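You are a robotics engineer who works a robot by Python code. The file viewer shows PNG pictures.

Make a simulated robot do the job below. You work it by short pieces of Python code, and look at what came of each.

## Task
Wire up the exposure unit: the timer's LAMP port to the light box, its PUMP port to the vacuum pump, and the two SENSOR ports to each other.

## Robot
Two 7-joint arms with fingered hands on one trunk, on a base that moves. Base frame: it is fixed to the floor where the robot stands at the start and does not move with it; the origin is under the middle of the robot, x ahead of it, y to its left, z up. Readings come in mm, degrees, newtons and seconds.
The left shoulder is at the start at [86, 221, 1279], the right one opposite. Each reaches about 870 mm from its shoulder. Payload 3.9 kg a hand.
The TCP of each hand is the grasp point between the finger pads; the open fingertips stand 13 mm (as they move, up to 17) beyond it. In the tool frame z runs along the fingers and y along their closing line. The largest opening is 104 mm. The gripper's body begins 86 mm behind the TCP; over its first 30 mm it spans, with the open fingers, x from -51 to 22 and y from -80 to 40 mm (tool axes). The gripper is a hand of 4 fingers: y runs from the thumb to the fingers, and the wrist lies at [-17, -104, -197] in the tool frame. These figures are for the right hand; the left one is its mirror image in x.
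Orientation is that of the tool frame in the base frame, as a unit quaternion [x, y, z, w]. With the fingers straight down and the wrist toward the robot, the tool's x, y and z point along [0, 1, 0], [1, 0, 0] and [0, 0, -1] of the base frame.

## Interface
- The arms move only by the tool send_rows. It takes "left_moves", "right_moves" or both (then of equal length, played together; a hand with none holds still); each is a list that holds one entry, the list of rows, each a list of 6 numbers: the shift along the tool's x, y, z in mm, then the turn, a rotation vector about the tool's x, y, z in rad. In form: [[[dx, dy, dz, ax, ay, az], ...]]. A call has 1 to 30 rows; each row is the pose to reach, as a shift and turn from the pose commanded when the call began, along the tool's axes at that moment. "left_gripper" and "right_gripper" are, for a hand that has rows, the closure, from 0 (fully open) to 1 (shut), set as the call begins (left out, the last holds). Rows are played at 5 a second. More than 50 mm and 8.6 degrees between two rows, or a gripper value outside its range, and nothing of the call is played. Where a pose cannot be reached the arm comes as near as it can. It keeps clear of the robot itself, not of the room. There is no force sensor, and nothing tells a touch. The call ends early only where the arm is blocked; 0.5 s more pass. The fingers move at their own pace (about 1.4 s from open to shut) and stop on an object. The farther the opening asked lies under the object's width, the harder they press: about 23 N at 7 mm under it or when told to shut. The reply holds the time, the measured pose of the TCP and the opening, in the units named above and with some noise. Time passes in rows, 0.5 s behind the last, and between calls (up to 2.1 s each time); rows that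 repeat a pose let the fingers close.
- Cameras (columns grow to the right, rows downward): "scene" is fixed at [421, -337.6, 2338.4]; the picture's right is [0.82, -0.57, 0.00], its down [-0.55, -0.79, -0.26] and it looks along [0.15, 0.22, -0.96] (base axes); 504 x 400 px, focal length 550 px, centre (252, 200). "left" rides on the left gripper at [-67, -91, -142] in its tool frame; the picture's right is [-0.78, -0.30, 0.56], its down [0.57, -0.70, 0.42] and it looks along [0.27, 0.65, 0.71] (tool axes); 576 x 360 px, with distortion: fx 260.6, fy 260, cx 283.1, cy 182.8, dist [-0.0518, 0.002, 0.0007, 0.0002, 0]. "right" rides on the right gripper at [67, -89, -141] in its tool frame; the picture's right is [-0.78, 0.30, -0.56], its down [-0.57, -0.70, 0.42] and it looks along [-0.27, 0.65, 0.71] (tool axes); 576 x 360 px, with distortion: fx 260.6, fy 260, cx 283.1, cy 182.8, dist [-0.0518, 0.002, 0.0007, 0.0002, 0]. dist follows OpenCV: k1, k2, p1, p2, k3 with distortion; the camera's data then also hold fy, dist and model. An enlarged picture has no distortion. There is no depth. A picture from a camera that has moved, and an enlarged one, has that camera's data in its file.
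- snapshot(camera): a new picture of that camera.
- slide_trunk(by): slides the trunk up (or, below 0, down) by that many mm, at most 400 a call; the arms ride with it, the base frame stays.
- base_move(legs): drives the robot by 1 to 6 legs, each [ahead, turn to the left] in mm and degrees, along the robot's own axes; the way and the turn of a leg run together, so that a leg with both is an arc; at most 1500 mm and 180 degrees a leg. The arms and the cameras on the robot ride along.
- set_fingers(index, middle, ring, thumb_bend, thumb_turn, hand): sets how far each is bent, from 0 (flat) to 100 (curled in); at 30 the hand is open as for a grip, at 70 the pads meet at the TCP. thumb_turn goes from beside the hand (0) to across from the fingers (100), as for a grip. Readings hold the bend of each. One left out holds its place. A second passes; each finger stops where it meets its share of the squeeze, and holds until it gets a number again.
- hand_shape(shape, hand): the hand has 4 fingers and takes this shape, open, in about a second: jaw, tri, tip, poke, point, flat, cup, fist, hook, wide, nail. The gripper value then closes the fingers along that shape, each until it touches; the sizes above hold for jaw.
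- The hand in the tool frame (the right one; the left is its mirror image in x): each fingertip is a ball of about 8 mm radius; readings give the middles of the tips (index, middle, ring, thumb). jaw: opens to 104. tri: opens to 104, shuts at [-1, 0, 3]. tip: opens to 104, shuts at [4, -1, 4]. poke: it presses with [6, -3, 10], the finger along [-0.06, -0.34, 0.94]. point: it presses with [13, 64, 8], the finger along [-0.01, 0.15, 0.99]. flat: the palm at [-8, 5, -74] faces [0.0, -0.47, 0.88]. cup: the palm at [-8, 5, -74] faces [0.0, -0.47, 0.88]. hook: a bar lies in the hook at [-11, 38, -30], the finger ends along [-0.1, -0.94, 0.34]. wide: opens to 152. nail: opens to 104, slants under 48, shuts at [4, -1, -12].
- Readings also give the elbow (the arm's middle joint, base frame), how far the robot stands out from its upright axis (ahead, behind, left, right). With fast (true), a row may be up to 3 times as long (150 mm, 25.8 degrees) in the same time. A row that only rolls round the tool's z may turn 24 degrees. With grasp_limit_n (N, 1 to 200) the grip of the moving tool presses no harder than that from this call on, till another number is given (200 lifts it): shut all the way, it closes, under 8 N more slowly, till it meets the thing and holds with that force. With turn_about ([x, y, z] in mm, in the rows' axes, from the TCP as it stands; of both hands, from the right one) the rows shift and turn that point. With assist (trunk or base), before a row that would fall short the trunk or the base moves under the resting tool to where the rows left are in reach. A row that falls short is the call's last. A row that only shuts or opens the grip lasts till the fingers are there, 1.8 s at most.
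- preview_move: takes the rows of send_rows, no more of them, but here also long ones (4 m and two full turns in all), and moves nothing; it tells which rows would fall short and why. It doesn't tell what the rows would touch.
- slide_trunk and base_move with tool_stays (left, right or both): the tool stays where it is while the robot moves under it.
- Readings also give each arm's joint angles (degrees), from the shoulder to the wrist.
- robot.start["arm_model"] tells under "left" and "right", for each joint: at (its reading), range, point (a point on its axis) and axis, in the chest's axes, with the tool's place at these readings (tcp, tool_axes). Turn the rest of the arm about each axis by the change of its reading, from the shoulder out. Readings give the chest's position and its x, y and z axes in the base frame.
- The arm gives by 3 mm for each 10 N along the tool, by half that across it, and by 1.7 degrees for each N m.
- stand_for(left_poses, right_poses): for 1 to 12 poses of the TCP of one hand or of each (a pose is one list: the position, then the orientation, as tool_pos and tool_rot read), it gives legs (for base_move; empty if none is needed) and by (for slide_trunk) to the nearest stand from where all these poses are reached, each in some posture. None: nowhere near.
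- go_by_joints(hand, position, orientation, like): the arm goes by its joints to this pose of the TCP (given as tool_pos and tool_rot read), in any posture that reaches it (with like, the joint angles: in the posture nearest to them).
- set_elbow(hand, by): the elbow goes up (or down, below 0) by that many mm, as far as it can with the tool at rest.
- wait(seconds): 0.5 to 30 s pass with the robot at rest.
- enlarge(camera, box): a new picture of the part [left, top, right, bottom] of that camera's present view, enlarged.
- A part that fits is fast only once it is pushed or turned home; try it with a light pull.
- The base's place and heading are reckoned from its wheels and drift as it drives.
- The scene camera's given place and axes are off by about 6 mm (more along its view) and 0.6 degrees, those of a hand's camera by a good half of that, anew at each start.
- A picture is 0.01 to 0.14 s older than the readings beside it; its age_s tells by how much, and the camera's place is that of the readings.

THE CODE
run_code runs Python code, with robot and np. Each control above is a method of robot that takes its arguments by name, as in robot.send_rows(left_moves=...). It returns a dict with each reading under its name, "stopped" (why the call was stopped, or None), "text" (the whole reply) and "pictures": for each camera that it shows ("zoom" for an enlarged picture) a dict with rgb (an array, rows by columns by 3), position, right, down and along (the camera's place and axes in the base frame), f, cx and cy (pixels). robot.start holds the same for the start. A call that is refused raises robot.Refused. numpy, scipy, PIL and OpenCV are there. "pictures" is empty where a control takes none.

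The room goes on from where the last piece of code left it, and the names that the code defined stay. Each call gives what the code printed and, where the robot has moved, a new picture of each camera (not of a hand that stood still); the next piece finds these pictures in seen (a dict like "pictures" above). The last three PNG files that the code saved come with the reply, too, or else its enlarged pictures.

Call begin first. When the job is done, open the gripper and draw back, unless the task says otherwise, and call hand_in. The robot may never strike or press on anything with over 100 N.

Request:
begin()

```text
The code runs in /workdir/runs/start0.
clock: 0.0
left_tool_pos: [579.7, 178.6, 1198.2]
left_tool_rot: [0.707, 0.707, 0.0, 0.0]
left_gripper_width: 103.9
left_shape: jaw
left_bend: [30.0, 30.0, 30.0, 30.0, 98.0]
left_fingertips: [[-11.8, 59.0, 2.4], [10.7, 60.3, 4.4], [35.5, 59.3, -0.3], [0.2, -60.0, 1.0]]
left_joint angles: [50.8, 57.1, -28.2, 121.2, 53.5, -98.0, 55.1]
left_elbow: [281.9, 422.5, 1211.4]
right_tool_pos: [506.3, -333.4, 1210.2]
right_tool_rot: [0.708, 0.706, 0.002, 0.0]
right_gripper_width: 103.4
right_shape: jaw
right_bend: [30.0, 30.0, 30.0, 30.0, 98.0]
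right_fingertips: [[11.2, 59.8, 3.3], [-11.3, 60.7, 3.8], [-34.7, 58.2, -0.1], [0.2, -59.2, 1.6]]
right_joint angles: [42.2, 118.9, -30.9, 132.2, 93.1, -53.9, 44.9]
right_elbow: [73.0, -482.6, 1410.8]
trunk travel left (down, up): [-725.0, 215.0]
robot x, y, heading: [-1.8, 1.7, -0.2]
stands out: [657.0, 235.0, 501.0, 560.0]
chest position: [0.5, -0.7, 1272.1]
chest axes: [[1.0, 0.0, -0.0002], [0.0, 1.0, 0.0], [0.0002, 0.0, 1.0]]
at 0 s; pictures: scene, right, left
```

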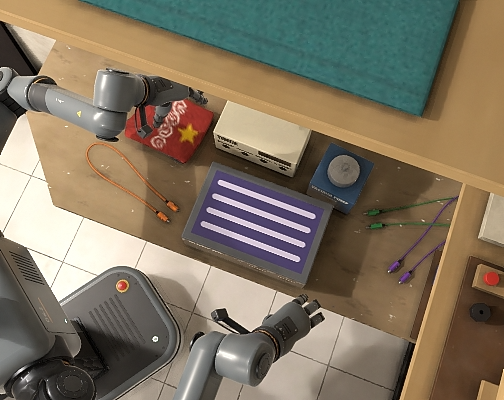

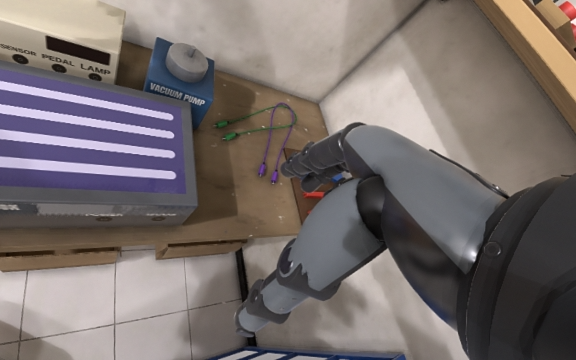

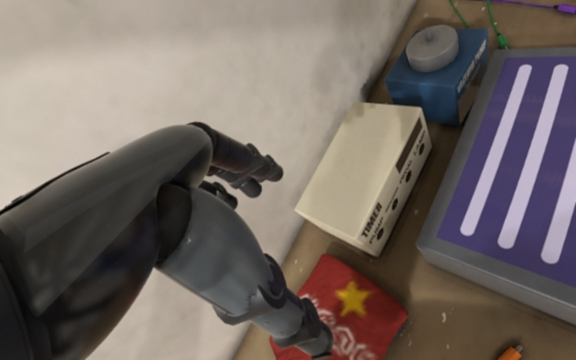

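```python
print(robot.start.keys())
print(robot.start['arm_model'])
for k,p in robot.start['pictures'].items():
    print(k,{a:b for a,b in p.items() if a!='rgb'})
r=robot.enlarge(camera='scene',box=[170,80,380,300])
print(r['text'])
print({a:b for a,b in r['pictures']['zoom'].items() if a!='rgb'}, r['pictures']['zoom']['rgb'].shape)
r2=robot.enlarge(camera='scene',box=[340,160,480,310])
r3=robot.enlarge(camera='scene',box=[60,100,220,240])
```

```text
dict_keys(['stopped', 'text', 'clock', 'left_tool_pos', 'left_tool_rot', 'left_gripper_width', 'left_shape', 'left_bend', 'left_fingertips', 'left_joint angles', 'left_elbow', 'right_tool_pos', 'right_tool_rot', 'right_gripper_width', 'right_shape', 'right_bend', 'right_fingertips', 'right_joint angles', 'right_elbow', 'trunk travel left (down, up)', 'robot x, y, heading', 'stands out', 'chest position', 'chest axes', 'pictures', 'arm_model'])
{'left': {'at': [50.84, 57.05, -28.17, 121.16, 53.46, -98.01, 55.08], 'range': [[-66.0, 170.0], [-23.0, 147.0], [-147.0, 147.0], [2.0, 144.0], [-164.0, 164.0], [-115.0, 115.0], [-172.0, 172.0]], 'point': [[69.8, 153.6, 0.1], [85.7, 220.9, 7.3], [137.4, 286.4, -16.4], [281.4, 424.7, -61.0], [349.0, 347.8, -13.0], [474.9, 195.0, 122.3], [508.0, 195.0, 78.4]], 'axis': [[0.0, -0.9554, -0.2955], [0.6313, -0.2291, 0.7409], [-0.5953, -0.7555, 0.2736], [0.1401, -0.4328, -0.8905], [-0.369, 0.8118, -0.4526], [-0.6547, -0.5727, -0.4933], [-0.6018, 0.0, 0.7987]], 'slides': [False, False, False, False, False, False, False], 'tcp': [579.3, 178.1, -74.2], 'tool_axes': [[-0.0002, 1.0, -0.0002], [1.0, 0.0002, 0.0], [0.0, -0.0002, -1.0]]}, 'right': {'at': [42.15, 118.89, -30.88, 132.18, 93.07, -53.91, 44.93], 'range': [[-66.0, 170.0], [-23.0, 147.0], [-147.0, 147.0], [2.0, 144.0], [-164.0, 164.0], [-115.0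, 115.0], [-172.0, 172.0]], 'point': [[69.8, -153.5, 0.1], [83.6, -221.4, 5.2], [71.8, -298.7, 42.7], [73.2, -480.3, 137.1], [178.3, -438.6, 137.6], [401.3, -350.5, 135.1], [434.5, -350.4, 91.2]], 'axis': [[0.0, -0.9553, 0.2956], [-0.7412, -0.1984, -0.6413], [-0.1362, -0.8911, 0.433], [-0.1836, 0.4522, 0.8728], [0.8129, 0.5691, -0.1239], [0.5618, -0.71, 0.4247], [0.603, 0.0, -0.7977]], 'slides': [False, False, False, False, False, False, False], 'tcp': [506.1, -333.5, -61.3], 'tool_axes': [[0.0022, 1.0, 0.0017], [1.0, -0.0022, 0.0015], [0.0015, 0.0017, -1.0]]}}
scene {'position': array([ 421. , -337.6, 2338.4]), 'right': array([ 0.8206, -0.5715,  0.    ]), 'down': array([-0.5513, -0.7917, -0.2633]), 'along': array([ 0.1504,  0.216 , -0.9647]), 'f': 549.5, 'cx': 252.0, 'cy': 200.0, 'age_s': 0.094}
right {'position': array([ 417.6, -265.1, 1351.8]), 'right': array([ 0.2928, -0.7774,  0.5568]), 'down': array([-0.702 , -0.5701, -0.4269]), 'along': array([ 0.6493, -0.2658, -0.7126]), 'f': 260.6, 'cx': 283.1, 'cy': 182.8, 'fy': 260.0, 'dist': array([-0.0518,  0.002 ,  0.0007,  0.0002,  0.    ]), 'model': 'radial', 'age_s': 0.029}
left {'position': array([ 489.5,  111.4, 1339.3]), 'right': array([-0.2985, -0.7756, -0.5562]), 'down': array([-0.7019,  0.5733, -0.4227]), 'along': array([ 0.6467,  0.2642, -0.7155]), 'f': 260.6, 'cx': 283.1, 'cy': 182.8, 'fy': 260.0, 'dist': array([-0.0518,  0.002 ,  0.0007,  0.0002,  0.    ]), 'model': 'radial', 'age_s': 0.042}
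1.82 times; it has an f, cx and cy of its own
{'position': array([ 421. , -337.6, 2338.4]), 'right': array([ 0.8206, -0.5715,  0.    ]), 'down': array([-0.5513, -0.7917, -0.2633]), 'along': array([ 0.1504,  0.216 , -0.9647]), 'f': 999.1, 'cx': 210.2, 'cy': 218.2, 'age_s': 0.094} (400, 504, 3)
at 0 s; pictures: 002_zoom.png, 003_zoom.png, 004_zoom.png
```

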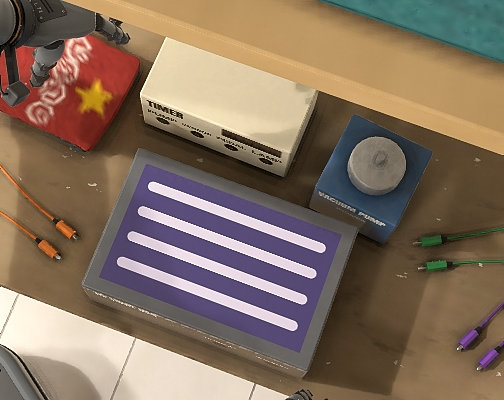

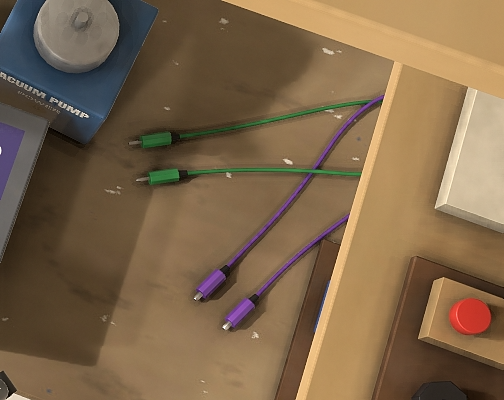

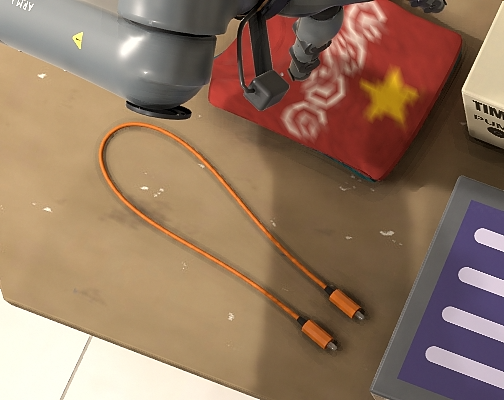

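```python
r=robot.enlarge(camera='right',box=[0,0,230,144])
r2=robot.enlarge(camera='right',box=[0,150,230,290])
r3=robot.enlarge(camera='left',box=[290,80,480,270])
```

```text
at 0 s; pictures: 005_zoom.png, 006_zoom.png, 007_zoom.png
```

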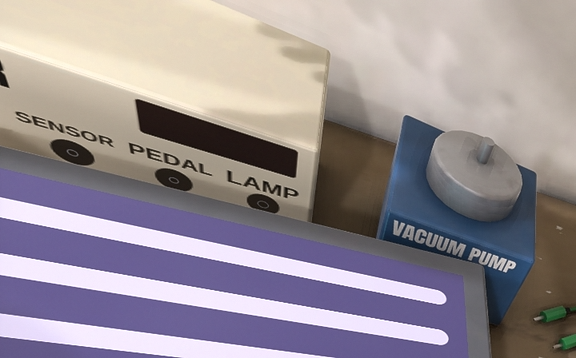

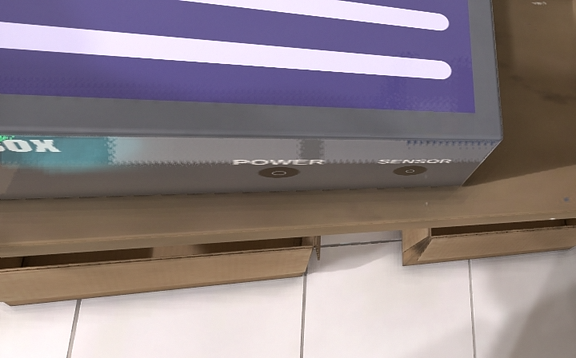

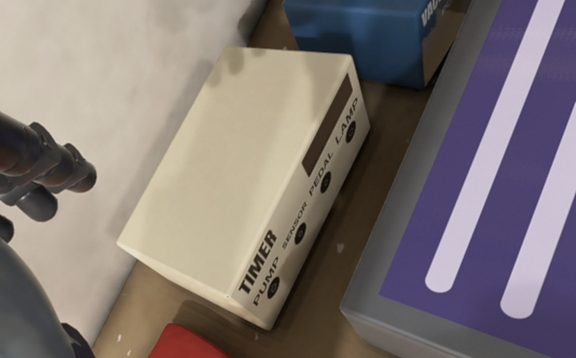

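```python
r=robot.enlarge(camera='scene',box=[205,115,305,195])
r2=robot.enlarge(camera='scene',box=[175,225,315,305])
r3=robot.enlarge(camera='right',box=[200,80,360,220])
```

```text
at 0 s; pictures: 008_zoom.png, 009_zoom.png, 010_zoom.png
```

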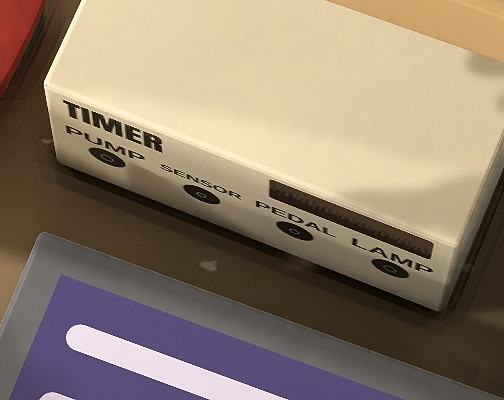

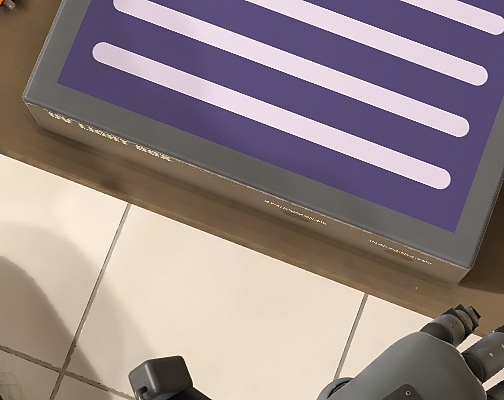

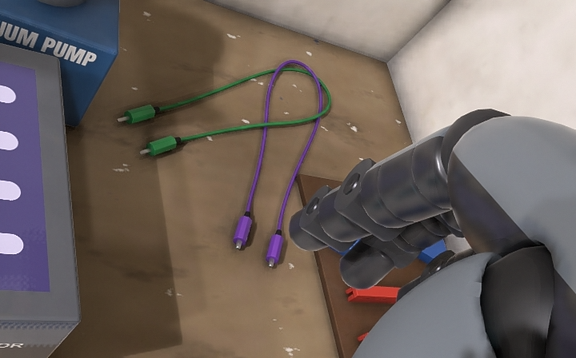

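```python
import numpy as np, cv2
from PIL import Image, ImageDraw
from scipy.spatial.transform import Rotation as Rot
np.set_printoptions(precision=1,suppress=True,linewidth=150)
def Kof(p):
    return np.array([[p['f'],0,p['cx']],[0,p.get('fy',p['f']),p['cy']],[0,0,1.]])
def ray(p,u,v):
    if 'dist' in p and p['dist'] is not None:
        x,y=cv2.undistortPoints(np.array([[[u,v]]],float),Kof(p),np.array(p['dist'],float))[0,0]
    else:
        x=(u-p['cx'])/p['f']; y=(v-p['cy'])/p.get('fy',p['f'])
    d=np.array(p['right'])*x+np.array(p['down'])*y+np.array(p['along'])
    return np.array(p['position'],float), d/np.linalg.norm(d)
def proj(p,X):
    X=np.atleast_2d(np.array(X,float))-np.array(p['position'])
    c=np.stack([X@np.array(p['right']),X@np.array(p['down']),X@np.array(p['along'])],1)
    d=np.array(p['dist'],float) if 'dist' in p else np.zeros(5)
    uv,_=cv2.projectPoints(c,np.zeros(3),np.zeros(3),Kof(p),d)
    return uv[:,0,:].squeeze()
def onz(p,u,v,z):
    o,d=ray(p,u,v); return o+d*(z-o[2])/d[2]
def onplane(p,u,v,P,n):
    o,d=ray(p,u,v); n=np.array(n,float); return o+d*((np.array(P)-o)@n)/(d@n)
def tri(*obs):
    A=np.zeros((3,3));b=np.zeros(3);rs=[]
    for p,u,v in obs:
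        o,d=ray(p,u,v);M=np.eye(3)-np.outer(d,d);A+=M;b+=M@o;rs.append((o,M))
    X=np.linalg.solve(A,b)
    return X,np.array([np.linalg.norm(M@(X-o)) for o,M in rs])
def Z(cam,box):
    return robot.enlarge(camera=cam,box=list(map(int,box)))['pictures']['zoom']
S=robot.start['pictures']
z2=Z('scene',[170,80,380,300]); z5=Z('right',[0,0,230,144]); z6=Z('right',[0,150,230,290]); z7=Z('left',[290,80,480,270])
z8=Z('scene',[205,115,305,195]); z9=Z('scene',[175,225,315,305]); z10=Z('right',[200,80,360,220]); z3=Z('scene',[340,160,480,310]); z4=Z('scene',[60,100,220,240])
print('LAMP',tri((z8,389,268),(z5,263,204),(z7,351,132)))
print('PEDAL',tri((z8,294,231),(z5,174,180),(z7,326,182)))
print('SENSOR',tri((z8,201,194),(z5,72,152),(z7,300,233)))
print('PUMP',tri((z8,107,157),(z7,274,288)))
print('timer top FR',tri((z8,457,246),(z7,350,55)))
print('timer top FL',tri((z8,45,84),(z7,226,298)))
print('timer bot FL',tri((z8,58,163),(z7,270,331)))
print('LB top BL',tri((z8,41,233),(z7,341,310)))
print('LB top FR',tri((z9,472,268),(z6,502,139)))
print('LB bot FR',tri((z9,459,285),(z6,463,185)))
print('LB top BR',tri((z2,357,228),(z5,485,265)))
print('green1',tri((z3,157,140),(z10,141,114)))
print('green2',tri((z3,164,177),(z10,162,146)))
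print('purple1',tri((z3,211,283),(z10,243,230)))
print('purple2',tri((z3,241,312),(z10,275,247)))
print('pump knob',tri((z2,381,157),(z5,486,141)))
```

```text
LAMP (array([764.3,   6.2, 893.8]), array([5.7, 3.9, 6. ]))
PEDAL (array([734.2,  54.6, 892.1]), array([5.5, 3.9, 6.1]))
SENSOR (array([704.5, 103. , 890.3]), array([5.2, 3.9, 6.3]))
PUMP (array([672.1, 153.5, 885.8]), array([6., 6.]))
timer top FR (array([781.4, -20.3, 970.2]), array([4.3, 4.3]))
timer top FL (array([658.8, 186.3, 950.1]), array([4.3, 4.3]))
timer bot FL (array([655.7, 184.6, 834.7]), array([5.6, 5.6]))
LB top BL (array([605.5, 114.6, 958.1]), array([6.2, 6.2]))
LB top FR (array([ 620.9, -287.1,  967.9]), array([2.6, 2.6]))
LB bot FR (array([ 620. , -287.9,  868.6]), array([2.7, 2.7]))
LB top BR (array([ 798.9, -165.2,  963.9]), array([4.2, 4.2]))
green1 (array([ 909.5, -231.2,  855.7]), array([2.4, 2.4]))
green2 (array([ 890.7, -266.3,  856.3]), array([2.3, 2.3]))
purple1 (array([ 859.8, -379.4,  860.9]), array([1.8, 1.8]))
purple2 (array([ 866.4, -418.7,  861.2]), array([0.8, 0.8]))
pump knob (array([ 875.3, -106.1, 1011.5]), array([1.9, 1.9]))
at 0 s; pictures: 017_zoom.png, 018_zoom.png, 019_zoom.png
```

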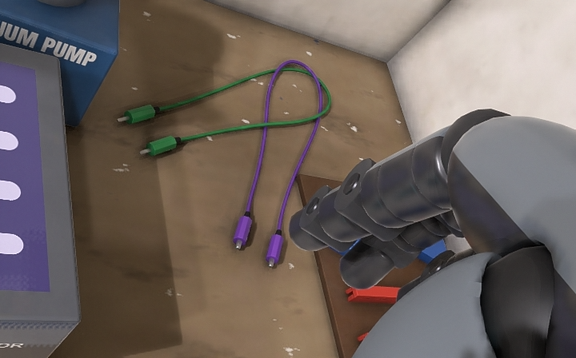

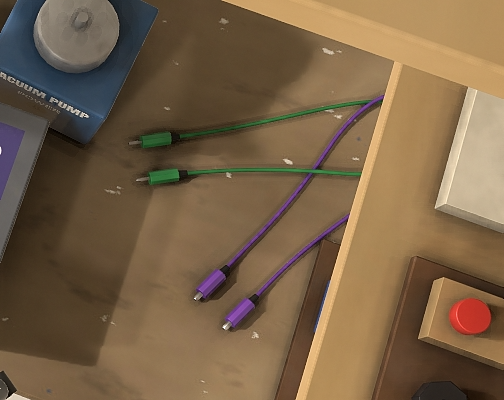

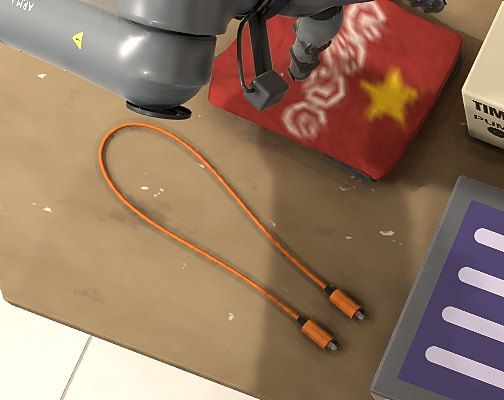

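```python
sc=S['scene']
# table front edge in scene picture
a=onz(sc,52,205,850); b=onz(sc,410,341,850)
print(a,b,np.degrees(np.arctan2(*(b-a)[[1,0]])))
def ortho(p,z,ang,urange,nrange,s=1.0):
    n=np.array([np.cos(np.radians(ang)),np.sin(np.radians(ang)),0]); u=np.array([n[1],-n[0],0])
    us=np.arange(urange[0],urange[1],1/s); ns=np.arange(nrange[1],nrange[0],-1/s)
    U,N=np.meshgrid(us,ns)
    X=U[...,None]*u+N[...,None]*n+np.array([0,0,z])
    uv=proj(p,X.reshape(-1,3)).reshape(U.shape+(2,)).astype(np.float32)
    im=cv2.remap(p['rgb'],uv[...,0],uv[...,1],cv2.INTER_CUBIC)
    im=np.ascontiguousarray(im)
    for uu in range(int(np.ceil(urange[0]/100))*100,urange[1],100):
        x=int((uu-urange[0])*s); cv2.line(im,(x,0),(x,12),(255,255,0),1); cv2.putText(im,str(uu),(x+2,22),0,0.4,(255,255,0),1)
    for nn in range(int(np.ceil(nrange[0]/100))*100,nrange[1],100):
        y=int((nrange[1]-nn)*s); cv2.line(im,(0,y),(12,y),(255,255,0),1); cv2.putText(im,str(nn),(14,y+4),0,0.4,(255,255,0),1)
    return im
ang=90+np.degrees(np.arctan2(*(b-a)[[1,0]]))
print(ang)
Image.fromarray(ortho(sc,850,ang,(-400,1200),(0,1000),0.7)).save('o.png')
Image.fromarray(cv2.resize(S['right']['rgb'],None,fx=2,fy=2,interpolation=cv2.INTER_CUBIC)).save('r.png')
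Image.fromarray(cv2.resize(S['scene']['rgb'],None,fx=2,fy=2,interpolation=cv2.INTER_CUBIC)).save('s.png')
```

```text
[185.1 303.9 850. ] [ 774.1 -556.   850. ] -55.58903964261699
34.41096035738301
at 0 s; pictures: o.png, r.png, s.png
```

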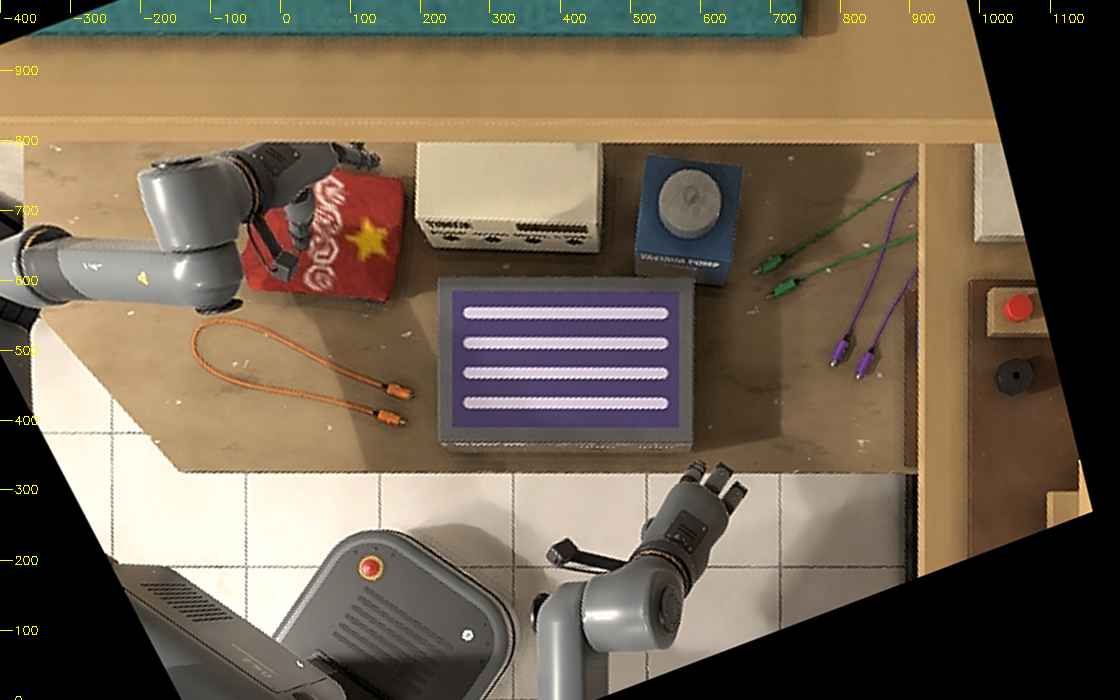

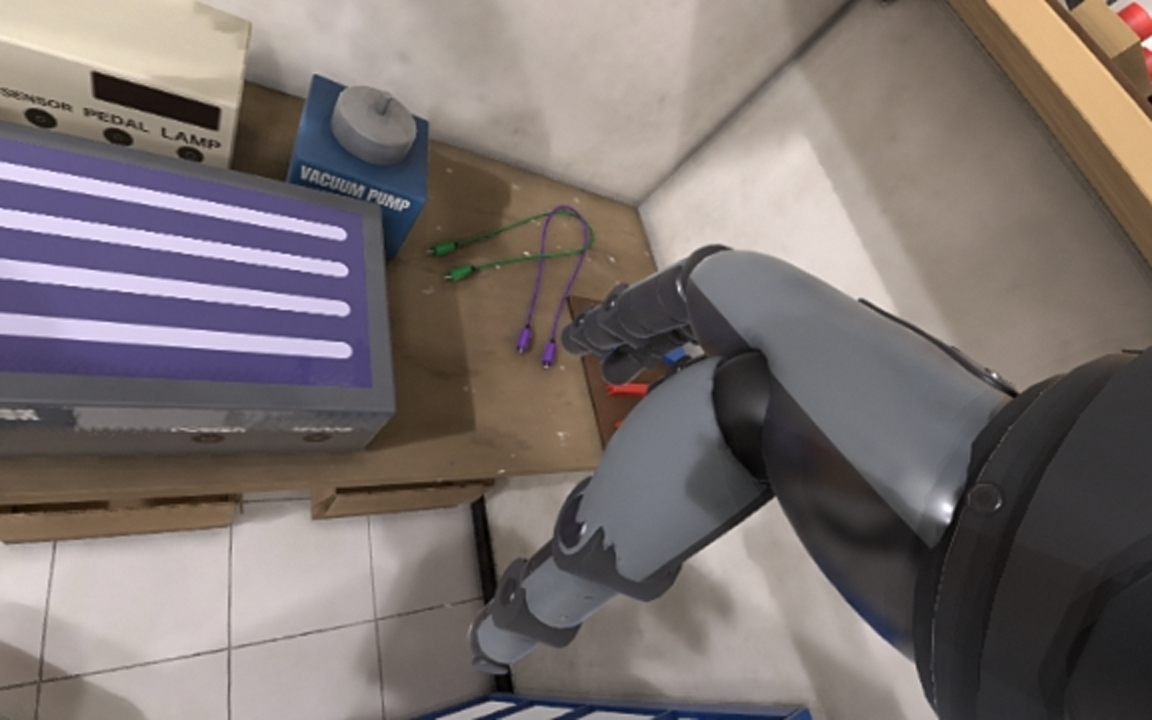

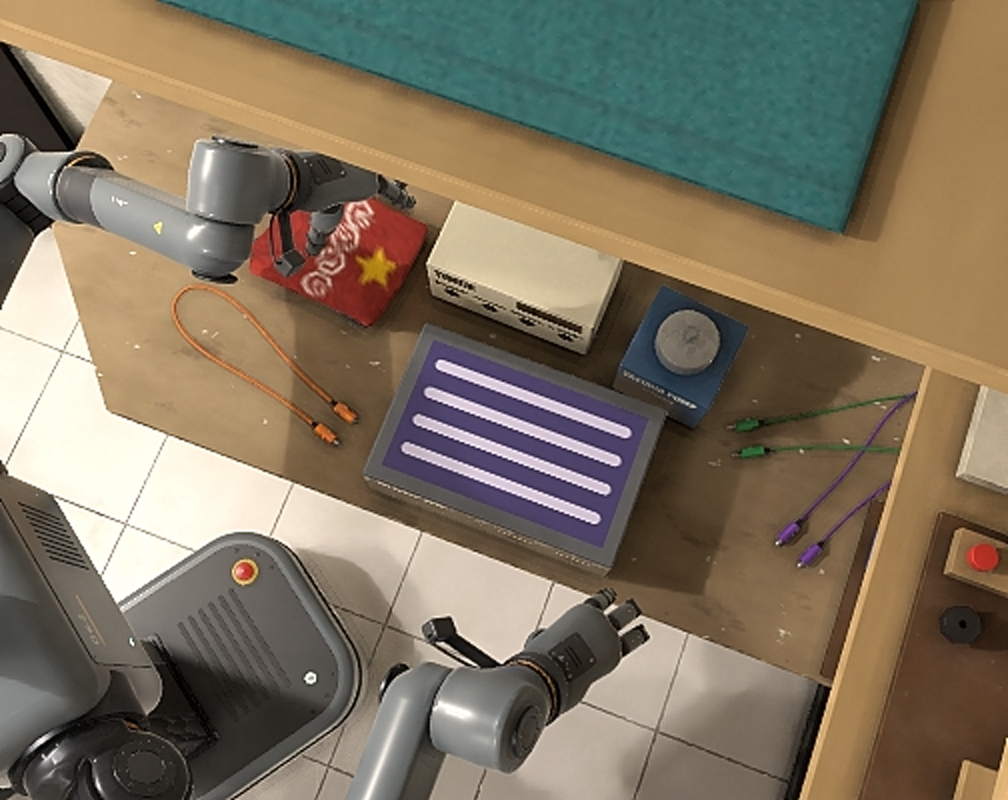

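```python
ANG=34.4
Nn=np.array([np.cos(np.radians(ANG)),np.sin(np.radians(ANG)),0]); Uu=np.array([Nn[1],-Nn[0],0]); Zz=np.array([0,0,1.])
TB=np.stack([Uu,Nn,Zz],1)   # table -> base
def T(X): return np.array(X)@TB
def B(X): return TB@np.array(X,float)
def plane(p,a,b):
    o,d1=ray(p,*a);_,d2=ray(p,*b);n=np.cross(d1,d2);return o,n/np.linalg.norm(n)
o,n=plane(sc,(923/2,365/2),(807/2,780/2))
for uv in [(950/2,5/2),(1150/2,285/2),(1020/2,0),(1150/2,170/2)]:
    print(T(onplane(S['right'],*uv,o,n)))
print('cams',T(sc['position']),T(S['right']['position']),T(S['left']['position']))
print('corner', T(onz(S['right'],319,103,850)))
for zz in (1300,1400,1500,1600):
    print(zz,T(onz(sc,300,120,zz)),T(onz(sc,461,183,zz)))
for nm,X in dict(LAMP=[764.3,6.2,893.8],PEDAL=[734.2,54.6,892.1],SENSOR=[704.5,103,890.3],PUMP=[672.1,153.5,885.8],BL=[605.5,114.6,958],FR=[620.9,-287.1,968],BR=[798.9,-165.2,964],knob=[875.3,-106.1,1011.5]).items(): print(nm,T(X))
print(T(robot.start['left_tool_pos']),T(robot.start['right_tool_pos']))
zz=Z('scene',[295,150,375,220])
zz2=Z('right',[130,60,230,140])
zz3=Z('right',[430,0,576,150])
```

```text
[ 775.4  441.9 1362. ]
[ 778.2  257.2 1358.3]
[ 769.7  411.2 1384.4]
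[ 771.8  300.9 1380.7]
cams [ 516.4  156.6 2338.4] [ 454.7  194.8 1351.8] [ 184.6  466.8 1339.3]
corner [1127.5  829.2  850. ]
1300 [ 447.7  614.4 1300. ] [ 789.8  600.4 1300. ]
1400 [ 454.3  570.4 1400. ] [ 763.5  557.6 1400. ]
1500 [ 460.9  526.3 1500. ] [ 737.2  514.9 1500. ]
1600 [ 467.5  482.2 1600. ] [ 710.8  472.2 1600. ]
LAMP [426.7 634.1 893.8]
PEDAL [369.7 636.6 892.1]
SENSOR [313.  639.5 890.3]
PUMP [253.1 641.3 885.8]
BL [247.5 564.4 958. ]
FR [587.7 350.1 968. ]
BR [587.7 565.9 964. ]
knob [ 582.1  662.3 1011.5]
[ 180.1  579.2 1198.2] [ 561.1  229.4 1210.2]
at 0 s; pictures: 020_zoom.png, 021_zoom.png, 022_zoom.png
```

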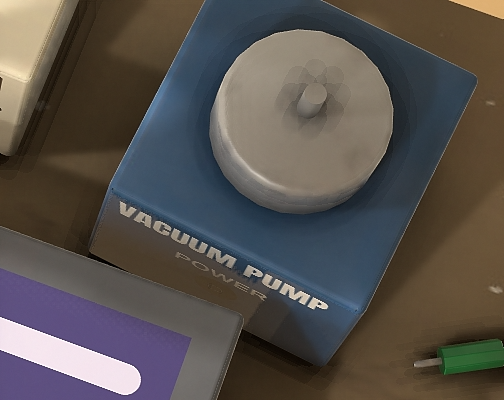

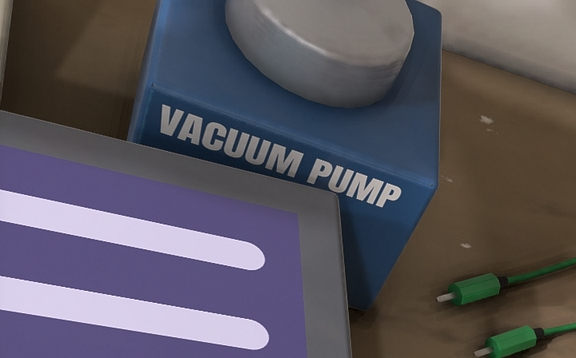

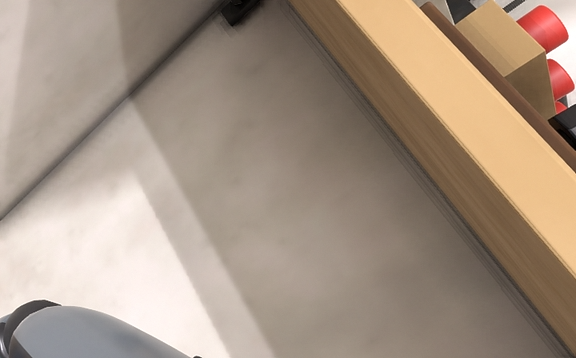

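```python
import pickle,time
last=dict(robot.start)
cmd={}
def meas(h,r=None):
    r=r or last
    return np.array(r[h+'_tool_pos'],float),Rot.from_quat(r[h+'_tool_rot']).as_matrix()
def sync(h=None):
    for k in ([h] if h else ['left','right']): cmd[k]=meas(k)
sync()
def upd(r):
    for k,v in r.items():
        if k!='pictures': last[k]=v
    if r.get('stopped'): print('STOPPED:',r['stopped'])
    return r
def rel(h,P,R):
    p0,R0=cmd[h]
    return list(map(float,R0.T@(np.array(P)-p0)))+list(map(float,Rot.from_matrix(R0.T@R).as_rotvec()))
def interp(p0,R0,P,R,step=35,astep=7,n=None):
    rv=Rot.from_matrix(R0.T@R).as_rotvec()
    if n is None: n=max(1,int(np.ceil(np.linalg.norm(P-p0)/step)),int(np.ceil(np.degrees(np.linalg.norm(rv))/astep)))
    return [(p0+(P-p0)*i/n,R0@Rot.from_rotvec(rv*i/n).as_matrix()) for i in range(1,n+1)]
def play(h,poses,grip=None,verbose=False,**kw):
    r=None
    for i in range(0,len(poses),30):
        ch=poses[i:i+30]
        a={h+'_moves':[[rel(h,*q) for q in ch]]}
        if grip is not None and i==0: a[h+'_gripper']=grip
        r=upd(robot.send_rows(**a,**kw))
        cmd[h]=ch[-1]
        p,R=meas(h); e=np.linalg.norm(p-cmd[h][0]); ea=np.degrees(Rot.from_matrix(R.T@cmd[h][1]).magnitude())
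        if verbose: print(r['text'])
        if r['stopped'] or e>12 or ea>6:
            print('SHORT',h,round(e,1),round(ea,1)); print(r['text']); sync(h); raise RuntimeError('short')
    return r
def go(h,Pt=None,Rt=None,step=35,astep=7,grip=None,hold=0,**kw):
    """Pt,Rt in table frame"""
    p0,R0=cmd[h]
    P=p0 if Pt is None else B(Pt); R=R0 if Rt is None else TB@Rt
    ps=interp(p0,R0,P,R,step,astep); ps+= [ps[-1]]*hold
    return play(h,ps,grip,**kw)
def prev(h,*PR):
    rows=[rel(h,B(P),TB@R) for P,R in PR]
    return robot.preview_move(**{h+'_moves':[rows]})['text']
def RT(h): return TB.T@cmd[h][1]
def PT(h): return T(cmd[h][0])
def rot(ax,deg):
    ax={'u':[1,0,0],'n':[0,1,0],'z':[0,0,1]}.get(ax,ax) if isinstance(ax,str) else ax
    ax=np.array(ax,float); return Rot.from_rotvec(ax/np.linalg.norm(ax)*np.radians(deg)).as_matrix()
# fingers down, y along +n
D0=np.array([[-1,0,0],[0,1,0],[0,0,-1.]]).T
def down(yaw=0): return rot('z',yaw)@D0
AM=robot.start['arm_model']
def fk(h,q):
    m=AM[h]; M=np.eye(4); pts=[]
    for i in range(7):
        a=np.array(m['axis'][i]);a/=np.linalg.norm(a);p=np.array(m['point'][i])
        pts.append(M[:3,:3]@p+M[:3,3])
        Ri=Rot.from_rotvec(a*np.radians(q[i]-m['at'][i])).as_matrix(); Mi=np.eye(4);Mi[:3,:3]=Ri;Mi[:3,3]=p-Ri@p
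        M=M@Mi
    return np.array(pts),M[:3,:3]@np.array(m['tcp'])+M[:3,3],M[:3,:3]@np.array(m['tool_axes']).T
def st(*hs):
    for h in hs or ('left','right'):
        p,R=meas(h); C=np.array(last['chest axes']).T; c=np.array(last['chest position'])
        pts,_,_=fk(h,last[h+'_joint angles'])
        print(h,'tcp',T(p),'err',T(p-cmd[h][0]),'aerr %.1f'%np.degrees(Rot.from_matrix(R.T@cmd[h][1]).magnitude()),'w',last[h+'_gripper_width'],'elbow',T(last[h+'_elbow']),'wrist',T(c+C@pts[5]),'q',last[h+'_joint angles'])
    print('chest',T(last['chest position']),'t',last['clock'])
def snap(c): return robot.snapshot(camera=c)['pictures'][c]
def save(p,name,s=1):
    im=p['rgb'] if isinstance(p,dict) else p
    if s!=1: im=cv2.resize(im,None,fx=s,fy=s,interpolation=cv2.INTER_CUBIC)
    Image.fromarray(im).save(name)
st()
print(np.round(RT('right'),2),np.round(down(-34.4),2))
print(prev('right',([500,200,1200],down(-120))))
print(prev('right',([500,200,1200],rot('u',35)@down(0))))
```

```text
left tcp [ 180.1  579.2 1198.2] err [0. 0. 0.] aerr 0.0 w 103.9 elbow [-189.3  471.3 1211.4] wrist [ 108.2  502.  1393.9] q [50.8, 57.1, -28.2, 121.2, 53.5, -98.0, 55.1]
right tcp [ 561.1  229.4 1210.2] err [0. 0. 0.] aerr 0.0 w 103.4 elbow [ 439.4 -212.4 1410.8] wrist [ 516.7  133.1 1407.2] q [42.2, 118.9, -30.9, 132.2, 93.1, -53.9, 44.9]
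chest [   0.9    0.  1272.1] t 0.0
[[-0.8  0.6 -0. ]
 [ 0.6  0.8  0. ]
 [ 0.   0.  -1. ]] [[-0.8  0.6  0. ]
 [ 0.6  0.8  0. ]
 [ 0.   0.  -1. ]]
every row is in reach
right fingertips at the last pose, as now bent (base frame): [[464.0, -358.0, 1198.0], [441.0, -361.0, 1197.0], [417.0, -361.0, 1201.0], [443.0, -240.0, 1200.0]]
every row is in reach
right fingertips at the last pose, as now bent (base frame): [[482.0, -262.0, 1232.0], [496.0, -280.0, 1232.0], [507.0, -301.0, 1234.0], [407.0, -327.0, 1166.0]]
at 0 s; pictures: scene
```

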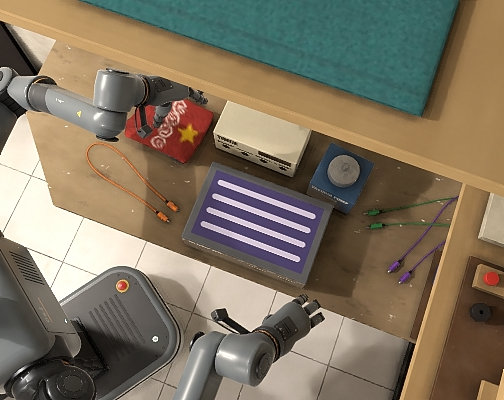

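```python
r=go('right',[500,200,1200],rot('u',35)@down(15)); st('right')
pA=snap('right'); save(pA,'a.png',2)
```

```text
right tcp [ 499.4  199.4 1201.6] err [-0.6 -0.6  1.6] aerr 0.3 w 103.7 elbow [ 371.6 -296.7 1346.1] wrist [ 543.9    8.  1306.7] q [100.5, 138.6, -97.5, 136.2, 158.1, -33.4, -68.0]
chest [   0.8    0.3 1272.3] t 2.2
at 2 s; pictures: scene, right, a.png
```

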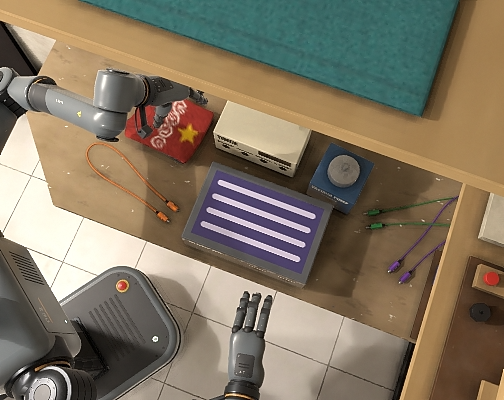

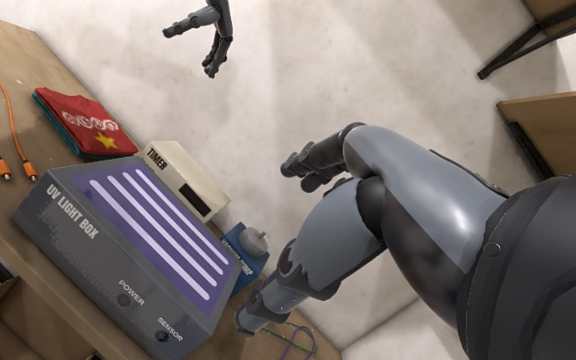

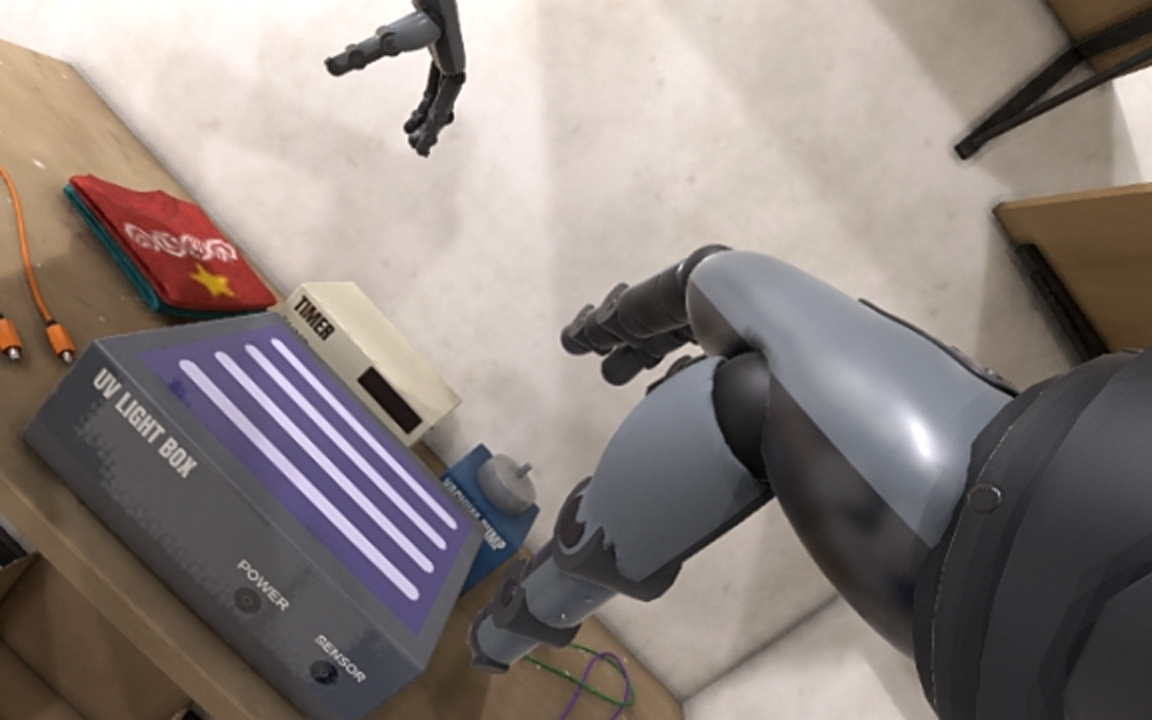

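```python
Pw=B([0,830,0])
for nm,uv in dict(brk_bot=(481,76),shelf_wall=(521,0),rshelf_corner=(497,105),lb=(12,218)).items(): print(nm,T(onplane(pA,*uv,Pw,Nn)))
zp=Z('right',[100,270,196,350]); 
zo=Z('right',[0,140,96,200]);
print('LB power',tri((pA,123.5,300),(z6,279,172)))
X,_=tri((pA,123.5,300),(z6,279,172));print(T(X))
X,_=tri((pA,161.5,335.5),(z6,410,171));print(T(X),_)
```

```text
brk_bot [ 673.5  830.  1741.2]
shelf_wall [ 584.4  830.  1950.8]
rshelf_corner [ 769.7  830.  1728.3]
lb [-50.1 830.  254.6]
LB power (array([ 546.8, -186. ,  906.5]), array([2.6, 2.6]))
[462.4 346.1 906.5]
[539.3 345.3 909. ] [2.7 2.7]
at 2 s; pictures: 029_zoom.png, 030_zoom.png
```

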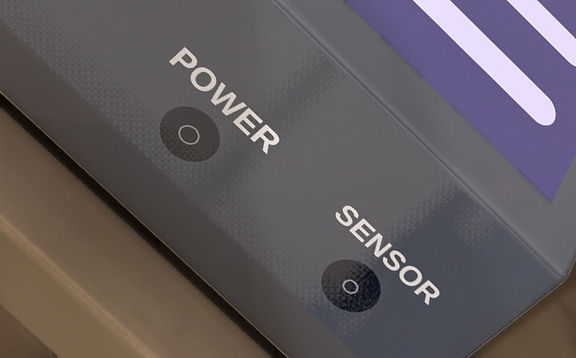

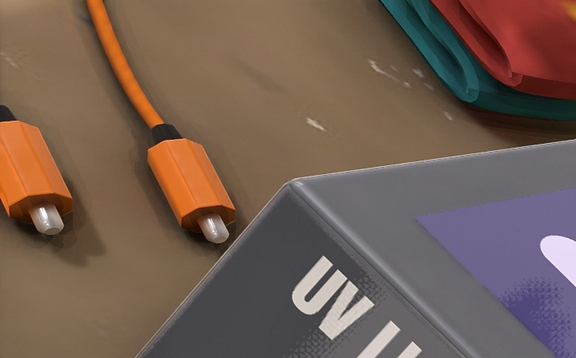

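```python
print(proj(pA,B([775,830,1360])),proj(pA,B([775,400,1360])))
r=go('right',[480,120,1150],down(-95)); st('right')
pB=snap('right'); save(pB,'a.png',2)
```

```text
[397.6 188.8] [498.7 249.6]
SHORT right 85.6 99.1
clock: 3.3
left_tool_pos: [579.9, 178.2, 1198.2]
left_tool_rot: [0.707, 0.707, 0.0, 0.0]
left_gripper_width: 103.9
left_shape: jaw
left_bend: [30.0, 30.0, 30.0, 30.0, 98.0]
left_fingertips: [[-11.8, 59.0, 2.4], [10.7, 60.3, 4.4], [35.5, 59.3, -0.3], [0.2, -60.0, 1.0]]
left_joint angles: [51.0, 57.0, -28.1, 121.1, 53.6, -98.1, 55.0]
left_elbow: [280.9, 422.6, 1211.4]
right_tool_pos: [439.6, -304.5, 1194.2]
right_tool_rot: [0.447, 0.852, 0.222, 0.155]
right_gripper_width: 103.7
right_shape: jaw
right_bend: [30.0, 30.0, 30.0, 30.0, 98.0]
right_fingertips: [[11.2, 59.8, 3.3], [-11.3, 60.7, 3.8], [-34.9, 59.6, 0.0], [0.2, -59.2, 1.6]]
right_joint angles: [76.9, 143.4, -76.0, 143.8, 162.8, -19.5, -57.4]
right_elbow: [-53.1, -444.0, 1399.3]
right hand out of reach, approached as far as the arm can: row 3 (row 3: joint 4, 5 at its end (1 is at the shoulder); short by 5.0 mm and 6.0 degrees)
right joints allow a turn about the tool's z of: [0.0, -190.0]
trunk travel left (down, up): [-725.0, 215.0]
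robot x, y, heading: [-1.8, 1.7, -0.2]
stands out: [657.0, 235.0, 501.0, 520.0]
chest position: [0.2, -0.7, 1271.1]
chest axes: [[1.0, 0.0001, -0.0001], [-0.0001, 1.0, 0.0005], [0.0001, -0.0005, 1.0]]
Traceback (most recent call last):
  File "code10", line 2, in <module>
    r=go('right',[480,120,1150],down(-95)); st('right')
  File "code7", line 41, in go
    return play(h,ps,grip,**kw)
  File "code7", line 34, in play
    print('SHORT',h,round(e,1),round(ea,1)); print(r['text']); sync(h); raise RuntimeError('short')
                                                                        ^^^^^^^^^^^^^^^^^^^^^^^^^^^
RuntimeError: short
at 3 s; pictures: scene, right
```

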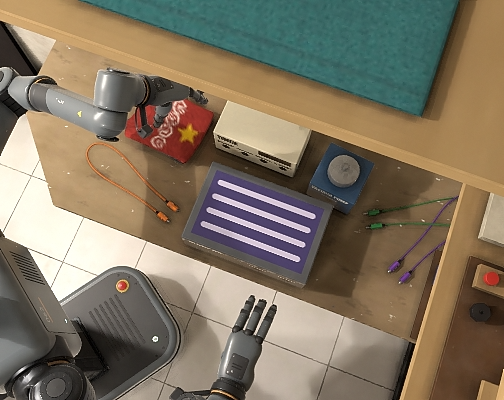

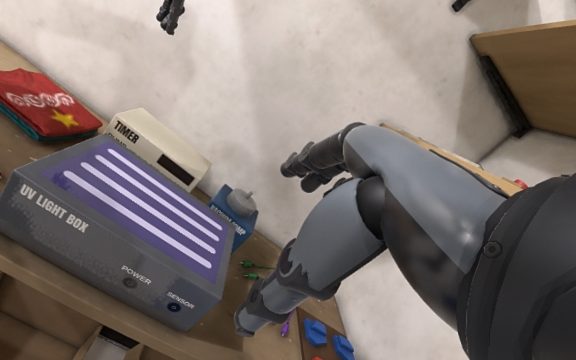

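```python
print(prev('right',([561,229,1200],down(-34.4))))
r=go('right',[561,229,1200],down(-34.4)); st('right')
print(prev('right',([540,100,1120],down(-95))))
```

```text
every row is in reach
right fingertips at the last pose, as now bent (base frame): [[564.0, -321.0, 1198.0], [565.0, -345.0, 1197.0], [565.0, -368.0, 1201.0], [445.0, -333.0, 1199.0]]
right tcp [ 560.5  228.  1200.2] err [-0.5 -1.   0.2] aerr 0.4 w 103.7 elbow [ 385.5 -186.8 1485.1] wrist [ 515.2  130.3 1396.1] q [16.2, 136.8, -12.7, 131.2, 105.3, -36.0, 42.1]
chest [  -1.1   -0.1 1272.5] t 5.3
right hand would fall short: row 1 (row 1: joint 2, 4 at its end (1 is at the shoulder); short by 93.0 mm and 36.0 degrees; another posture of the arm reaches the last pose; with assist the robot looks for a place from which the rows are in reach)
right fingertips at the last pose, as now bent (base frame): [[426.0, -435.0, 1117.0], [406.0, -447.0, 1116.0], [386.0, -459.0, 1120.0], [357.0, -337.0, 1119.0]]
at 5 s; pictures: scene, right
```

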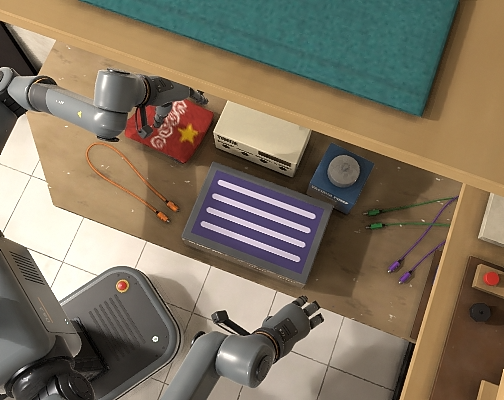

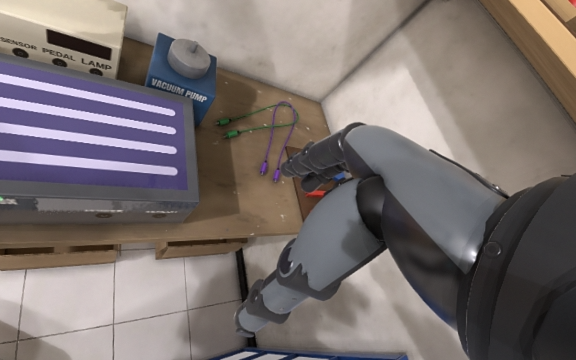

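```python
from scipy.optimize import least_squares
def chest():
    return np.array(last['chest position']),np.array(last['chest axes']).T
def stand(u,n,z,yaw=0):
    # chest pose for robot at table (u,n), facing +n turned by yaw
    return B([u,n,z]),rot('z',ANG+yaw)
def ik(h,Pt,Rt,ch=None,q0=None,tries=12,seed=0,elz=None):
    c,C=ch or chest()
    P=C.T@(B(Pt)-c); R=C.T@TB@Rt
    rg=np.array(AM[h]['range']); mid=rg.mean(1); half=(rg[:,1]-rg[:,0])/2
    rs=np.random.RandomState(seed); sols=[]
    def f(q):
        pts,p,Rr=fk(h,q)
        e=[(p-P),Rot.from_matrix(Rr@R.T).as_rotvec()*300,2*((q-mid)/half)**3]
        if elz is not None: e.append([0.02*((c+C@pts[3])[2]-elz)])
        return np.concatenate(e)
    for t in range(tries):
        qq=np.array(q0,float) if (t==0 and q0 is not None) else mid+half*rs.uniform(-.7,.7,7)
        s=least_squares(f,np.clip(qq,rg[:,0]+1.1,rg[:,1]-1.1),bounds=(rg[:,0]+1,rg[:,1]-1),max_nfev=60)
        if np.linalg.norm(s.fun[:6])<2:
            if not any(np.abs(s.x-x[1]).max()<8 for x in sols):
                pts,_,_=fk(h,s.x)
                sols.append((np.min(half-np.abs(s.x-mid)),s.x,T(c+C@pts[3])))
    sols.sort(key=lambda x:-x[0])
    return sols
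def pik(*a,**k):
    s=ik(*a,**k)
    if not s: print('  none')
    for m,q,e in s[:4]: print('  margin %.0f'%m,np.round(q),'elbow',np.round(e))
    return s
t0=time.time()
pik('right',[660,100,1120],down(-90))
print(time.time()-t0)
print(prev('right',([660,150,1120],down(-60)),([660,100,1120],down(-90))))
```

```text
margin 32 [ -29.   93.   37.  109. -117.   83. -111.] elbow [ 452. -243. 1305.]
  margin 25 [  44.  122.  -51.  113. -101.   64. -104.] elbow [ 428. -220. 1411.]
  margin 16 [-24.  87.  24. 128.  53. -89.  85.] elbow [ 450. -249. 1266.]
  margin 14 [  45.   -6.   46.  116.  -44. -101.   -2.] elbow [ 314.  137. 1078.]
4.721109390258789
every row is in reach
right fingertips at the last pose, as now bent (base frame): [[498.0, -530.0, 1118.0], [479.0, -544.0, 1117.0], [459.0, -557.0, 1121.0], [420.0, -439.0, 1119.0]]
at 5 s; pictures: scene
```

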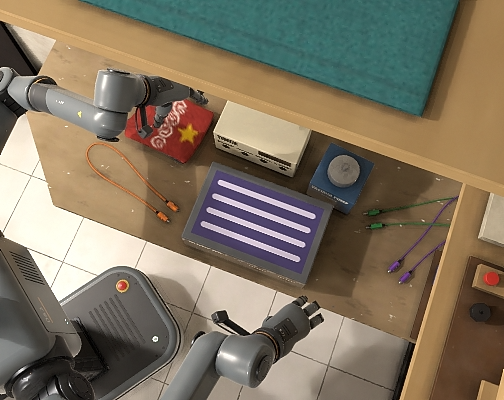

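```python
go('right',[660,150,1120],down(-60));go('right',[660,100,1120],down(-90)); st('right')
pB=snap('right'); save(pB,'a.png',2)
```

```text
right tcp [ 660.1   98.5 1121.8] err [ 0.1 -1.5  1.8] aerr 0.5 w 103.7 elbow [ 398.8 -198.5 1464.4] wrist [ 553.3   81.9 1318.1] q [18.8, 134.8, -36.8, 133.2, 71.8, -52.6, 102.1]
chest [  -0.7    1.2 1272.4] t 8.3
at 8 s; pictures: scene, right, a.png
```

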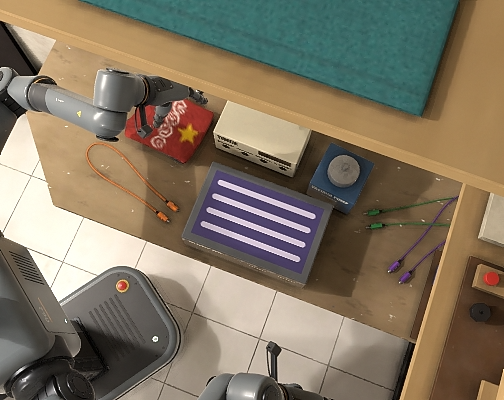

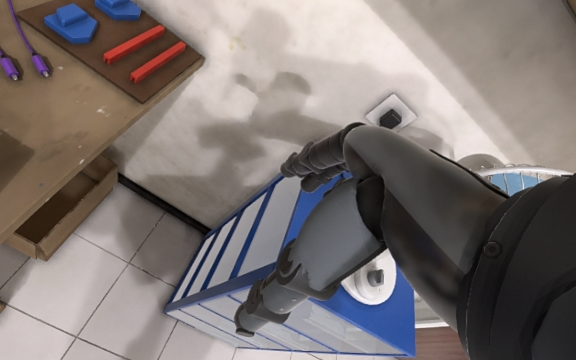

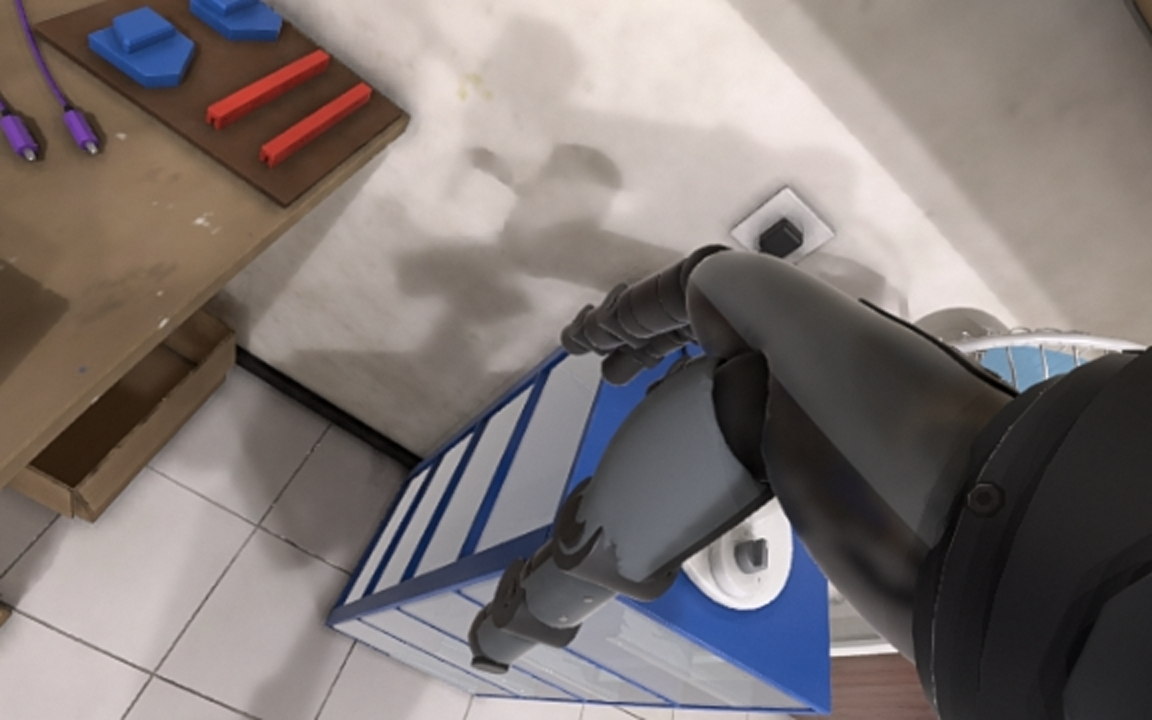

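```python
for nm,uv in dict(cab_floor_near=(165,312),cab_floor_wall=(208,235),cab_floor_far=(237,347),wallbase=(118,182),box=(45,260),box2=(2,307)).items(): print(nm,T(onz(pB,*uv,0)))
c0=onz(pB,165,312,0)
for nm,uv in dict(topfar=(415,356),topedge=(312,302)).items(): print(nm,T(onplane(pB,*uv,c0,Uu)))
for nm,uv in dict(topwall=(345,172),t2=(300,190)).items(): print(nm,T(onplane(pB,*uv,c0,Nn)))
for z in (900,):
    print('fan base',T(onz(pB,372,278,z)))
for u in (800,850,900,950): print('cage',T(onplane(pB,480,172,B([u,0,0]),Uu)),T(onplane(pB,572,173,B([u,0,0]),Uu)))
print('board', T(onz(pB,143,102,855)),T(onz(pB,18,10,855)))
print('boxes', T(onz(S['right'],3,271,0)),T(onz(S['right'],117,263,0)))
```

```text
cab_floor_near [740.2 -36.7   0. ]
cab_floor_wall [1130.4  -34.1    0. ]
cab_floor_far [ 740.1 -400.6    0. ]
wallbase [1119.6  453.6    0. ]
box [709.4 449.1   0. ]
box2 [528.2 449.    0. ]
topfar [ 740.2 -403.5  879.1]
topedge [ 740.2 -127.   858.3]
topwall [925.3 -36.7 996.1]
t2 [968.4 -36.7 841.1]
fan base [ 831.8 -231.1  900. ]
cage [ 800.   -50.3 1196.3] [ 800.   -98.  1255.2]
cage [ 850.   -96.8 1182.1] [ 850.  -154.7 1253.6]
cage [ 900.  -143.2 1167.8] [ 900.  -211.5 1252.1]
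cage [ 950.  -189.7 1153.5] [ 950.  -268.2 1250.5]
board [900.2 325.7 855. ] [905.4 575.3 855. ]
boxes [167.2 450.3   0. ] [545.  450.9   0. ]
at 8 s; pictures: none, as the robot has not moved
```

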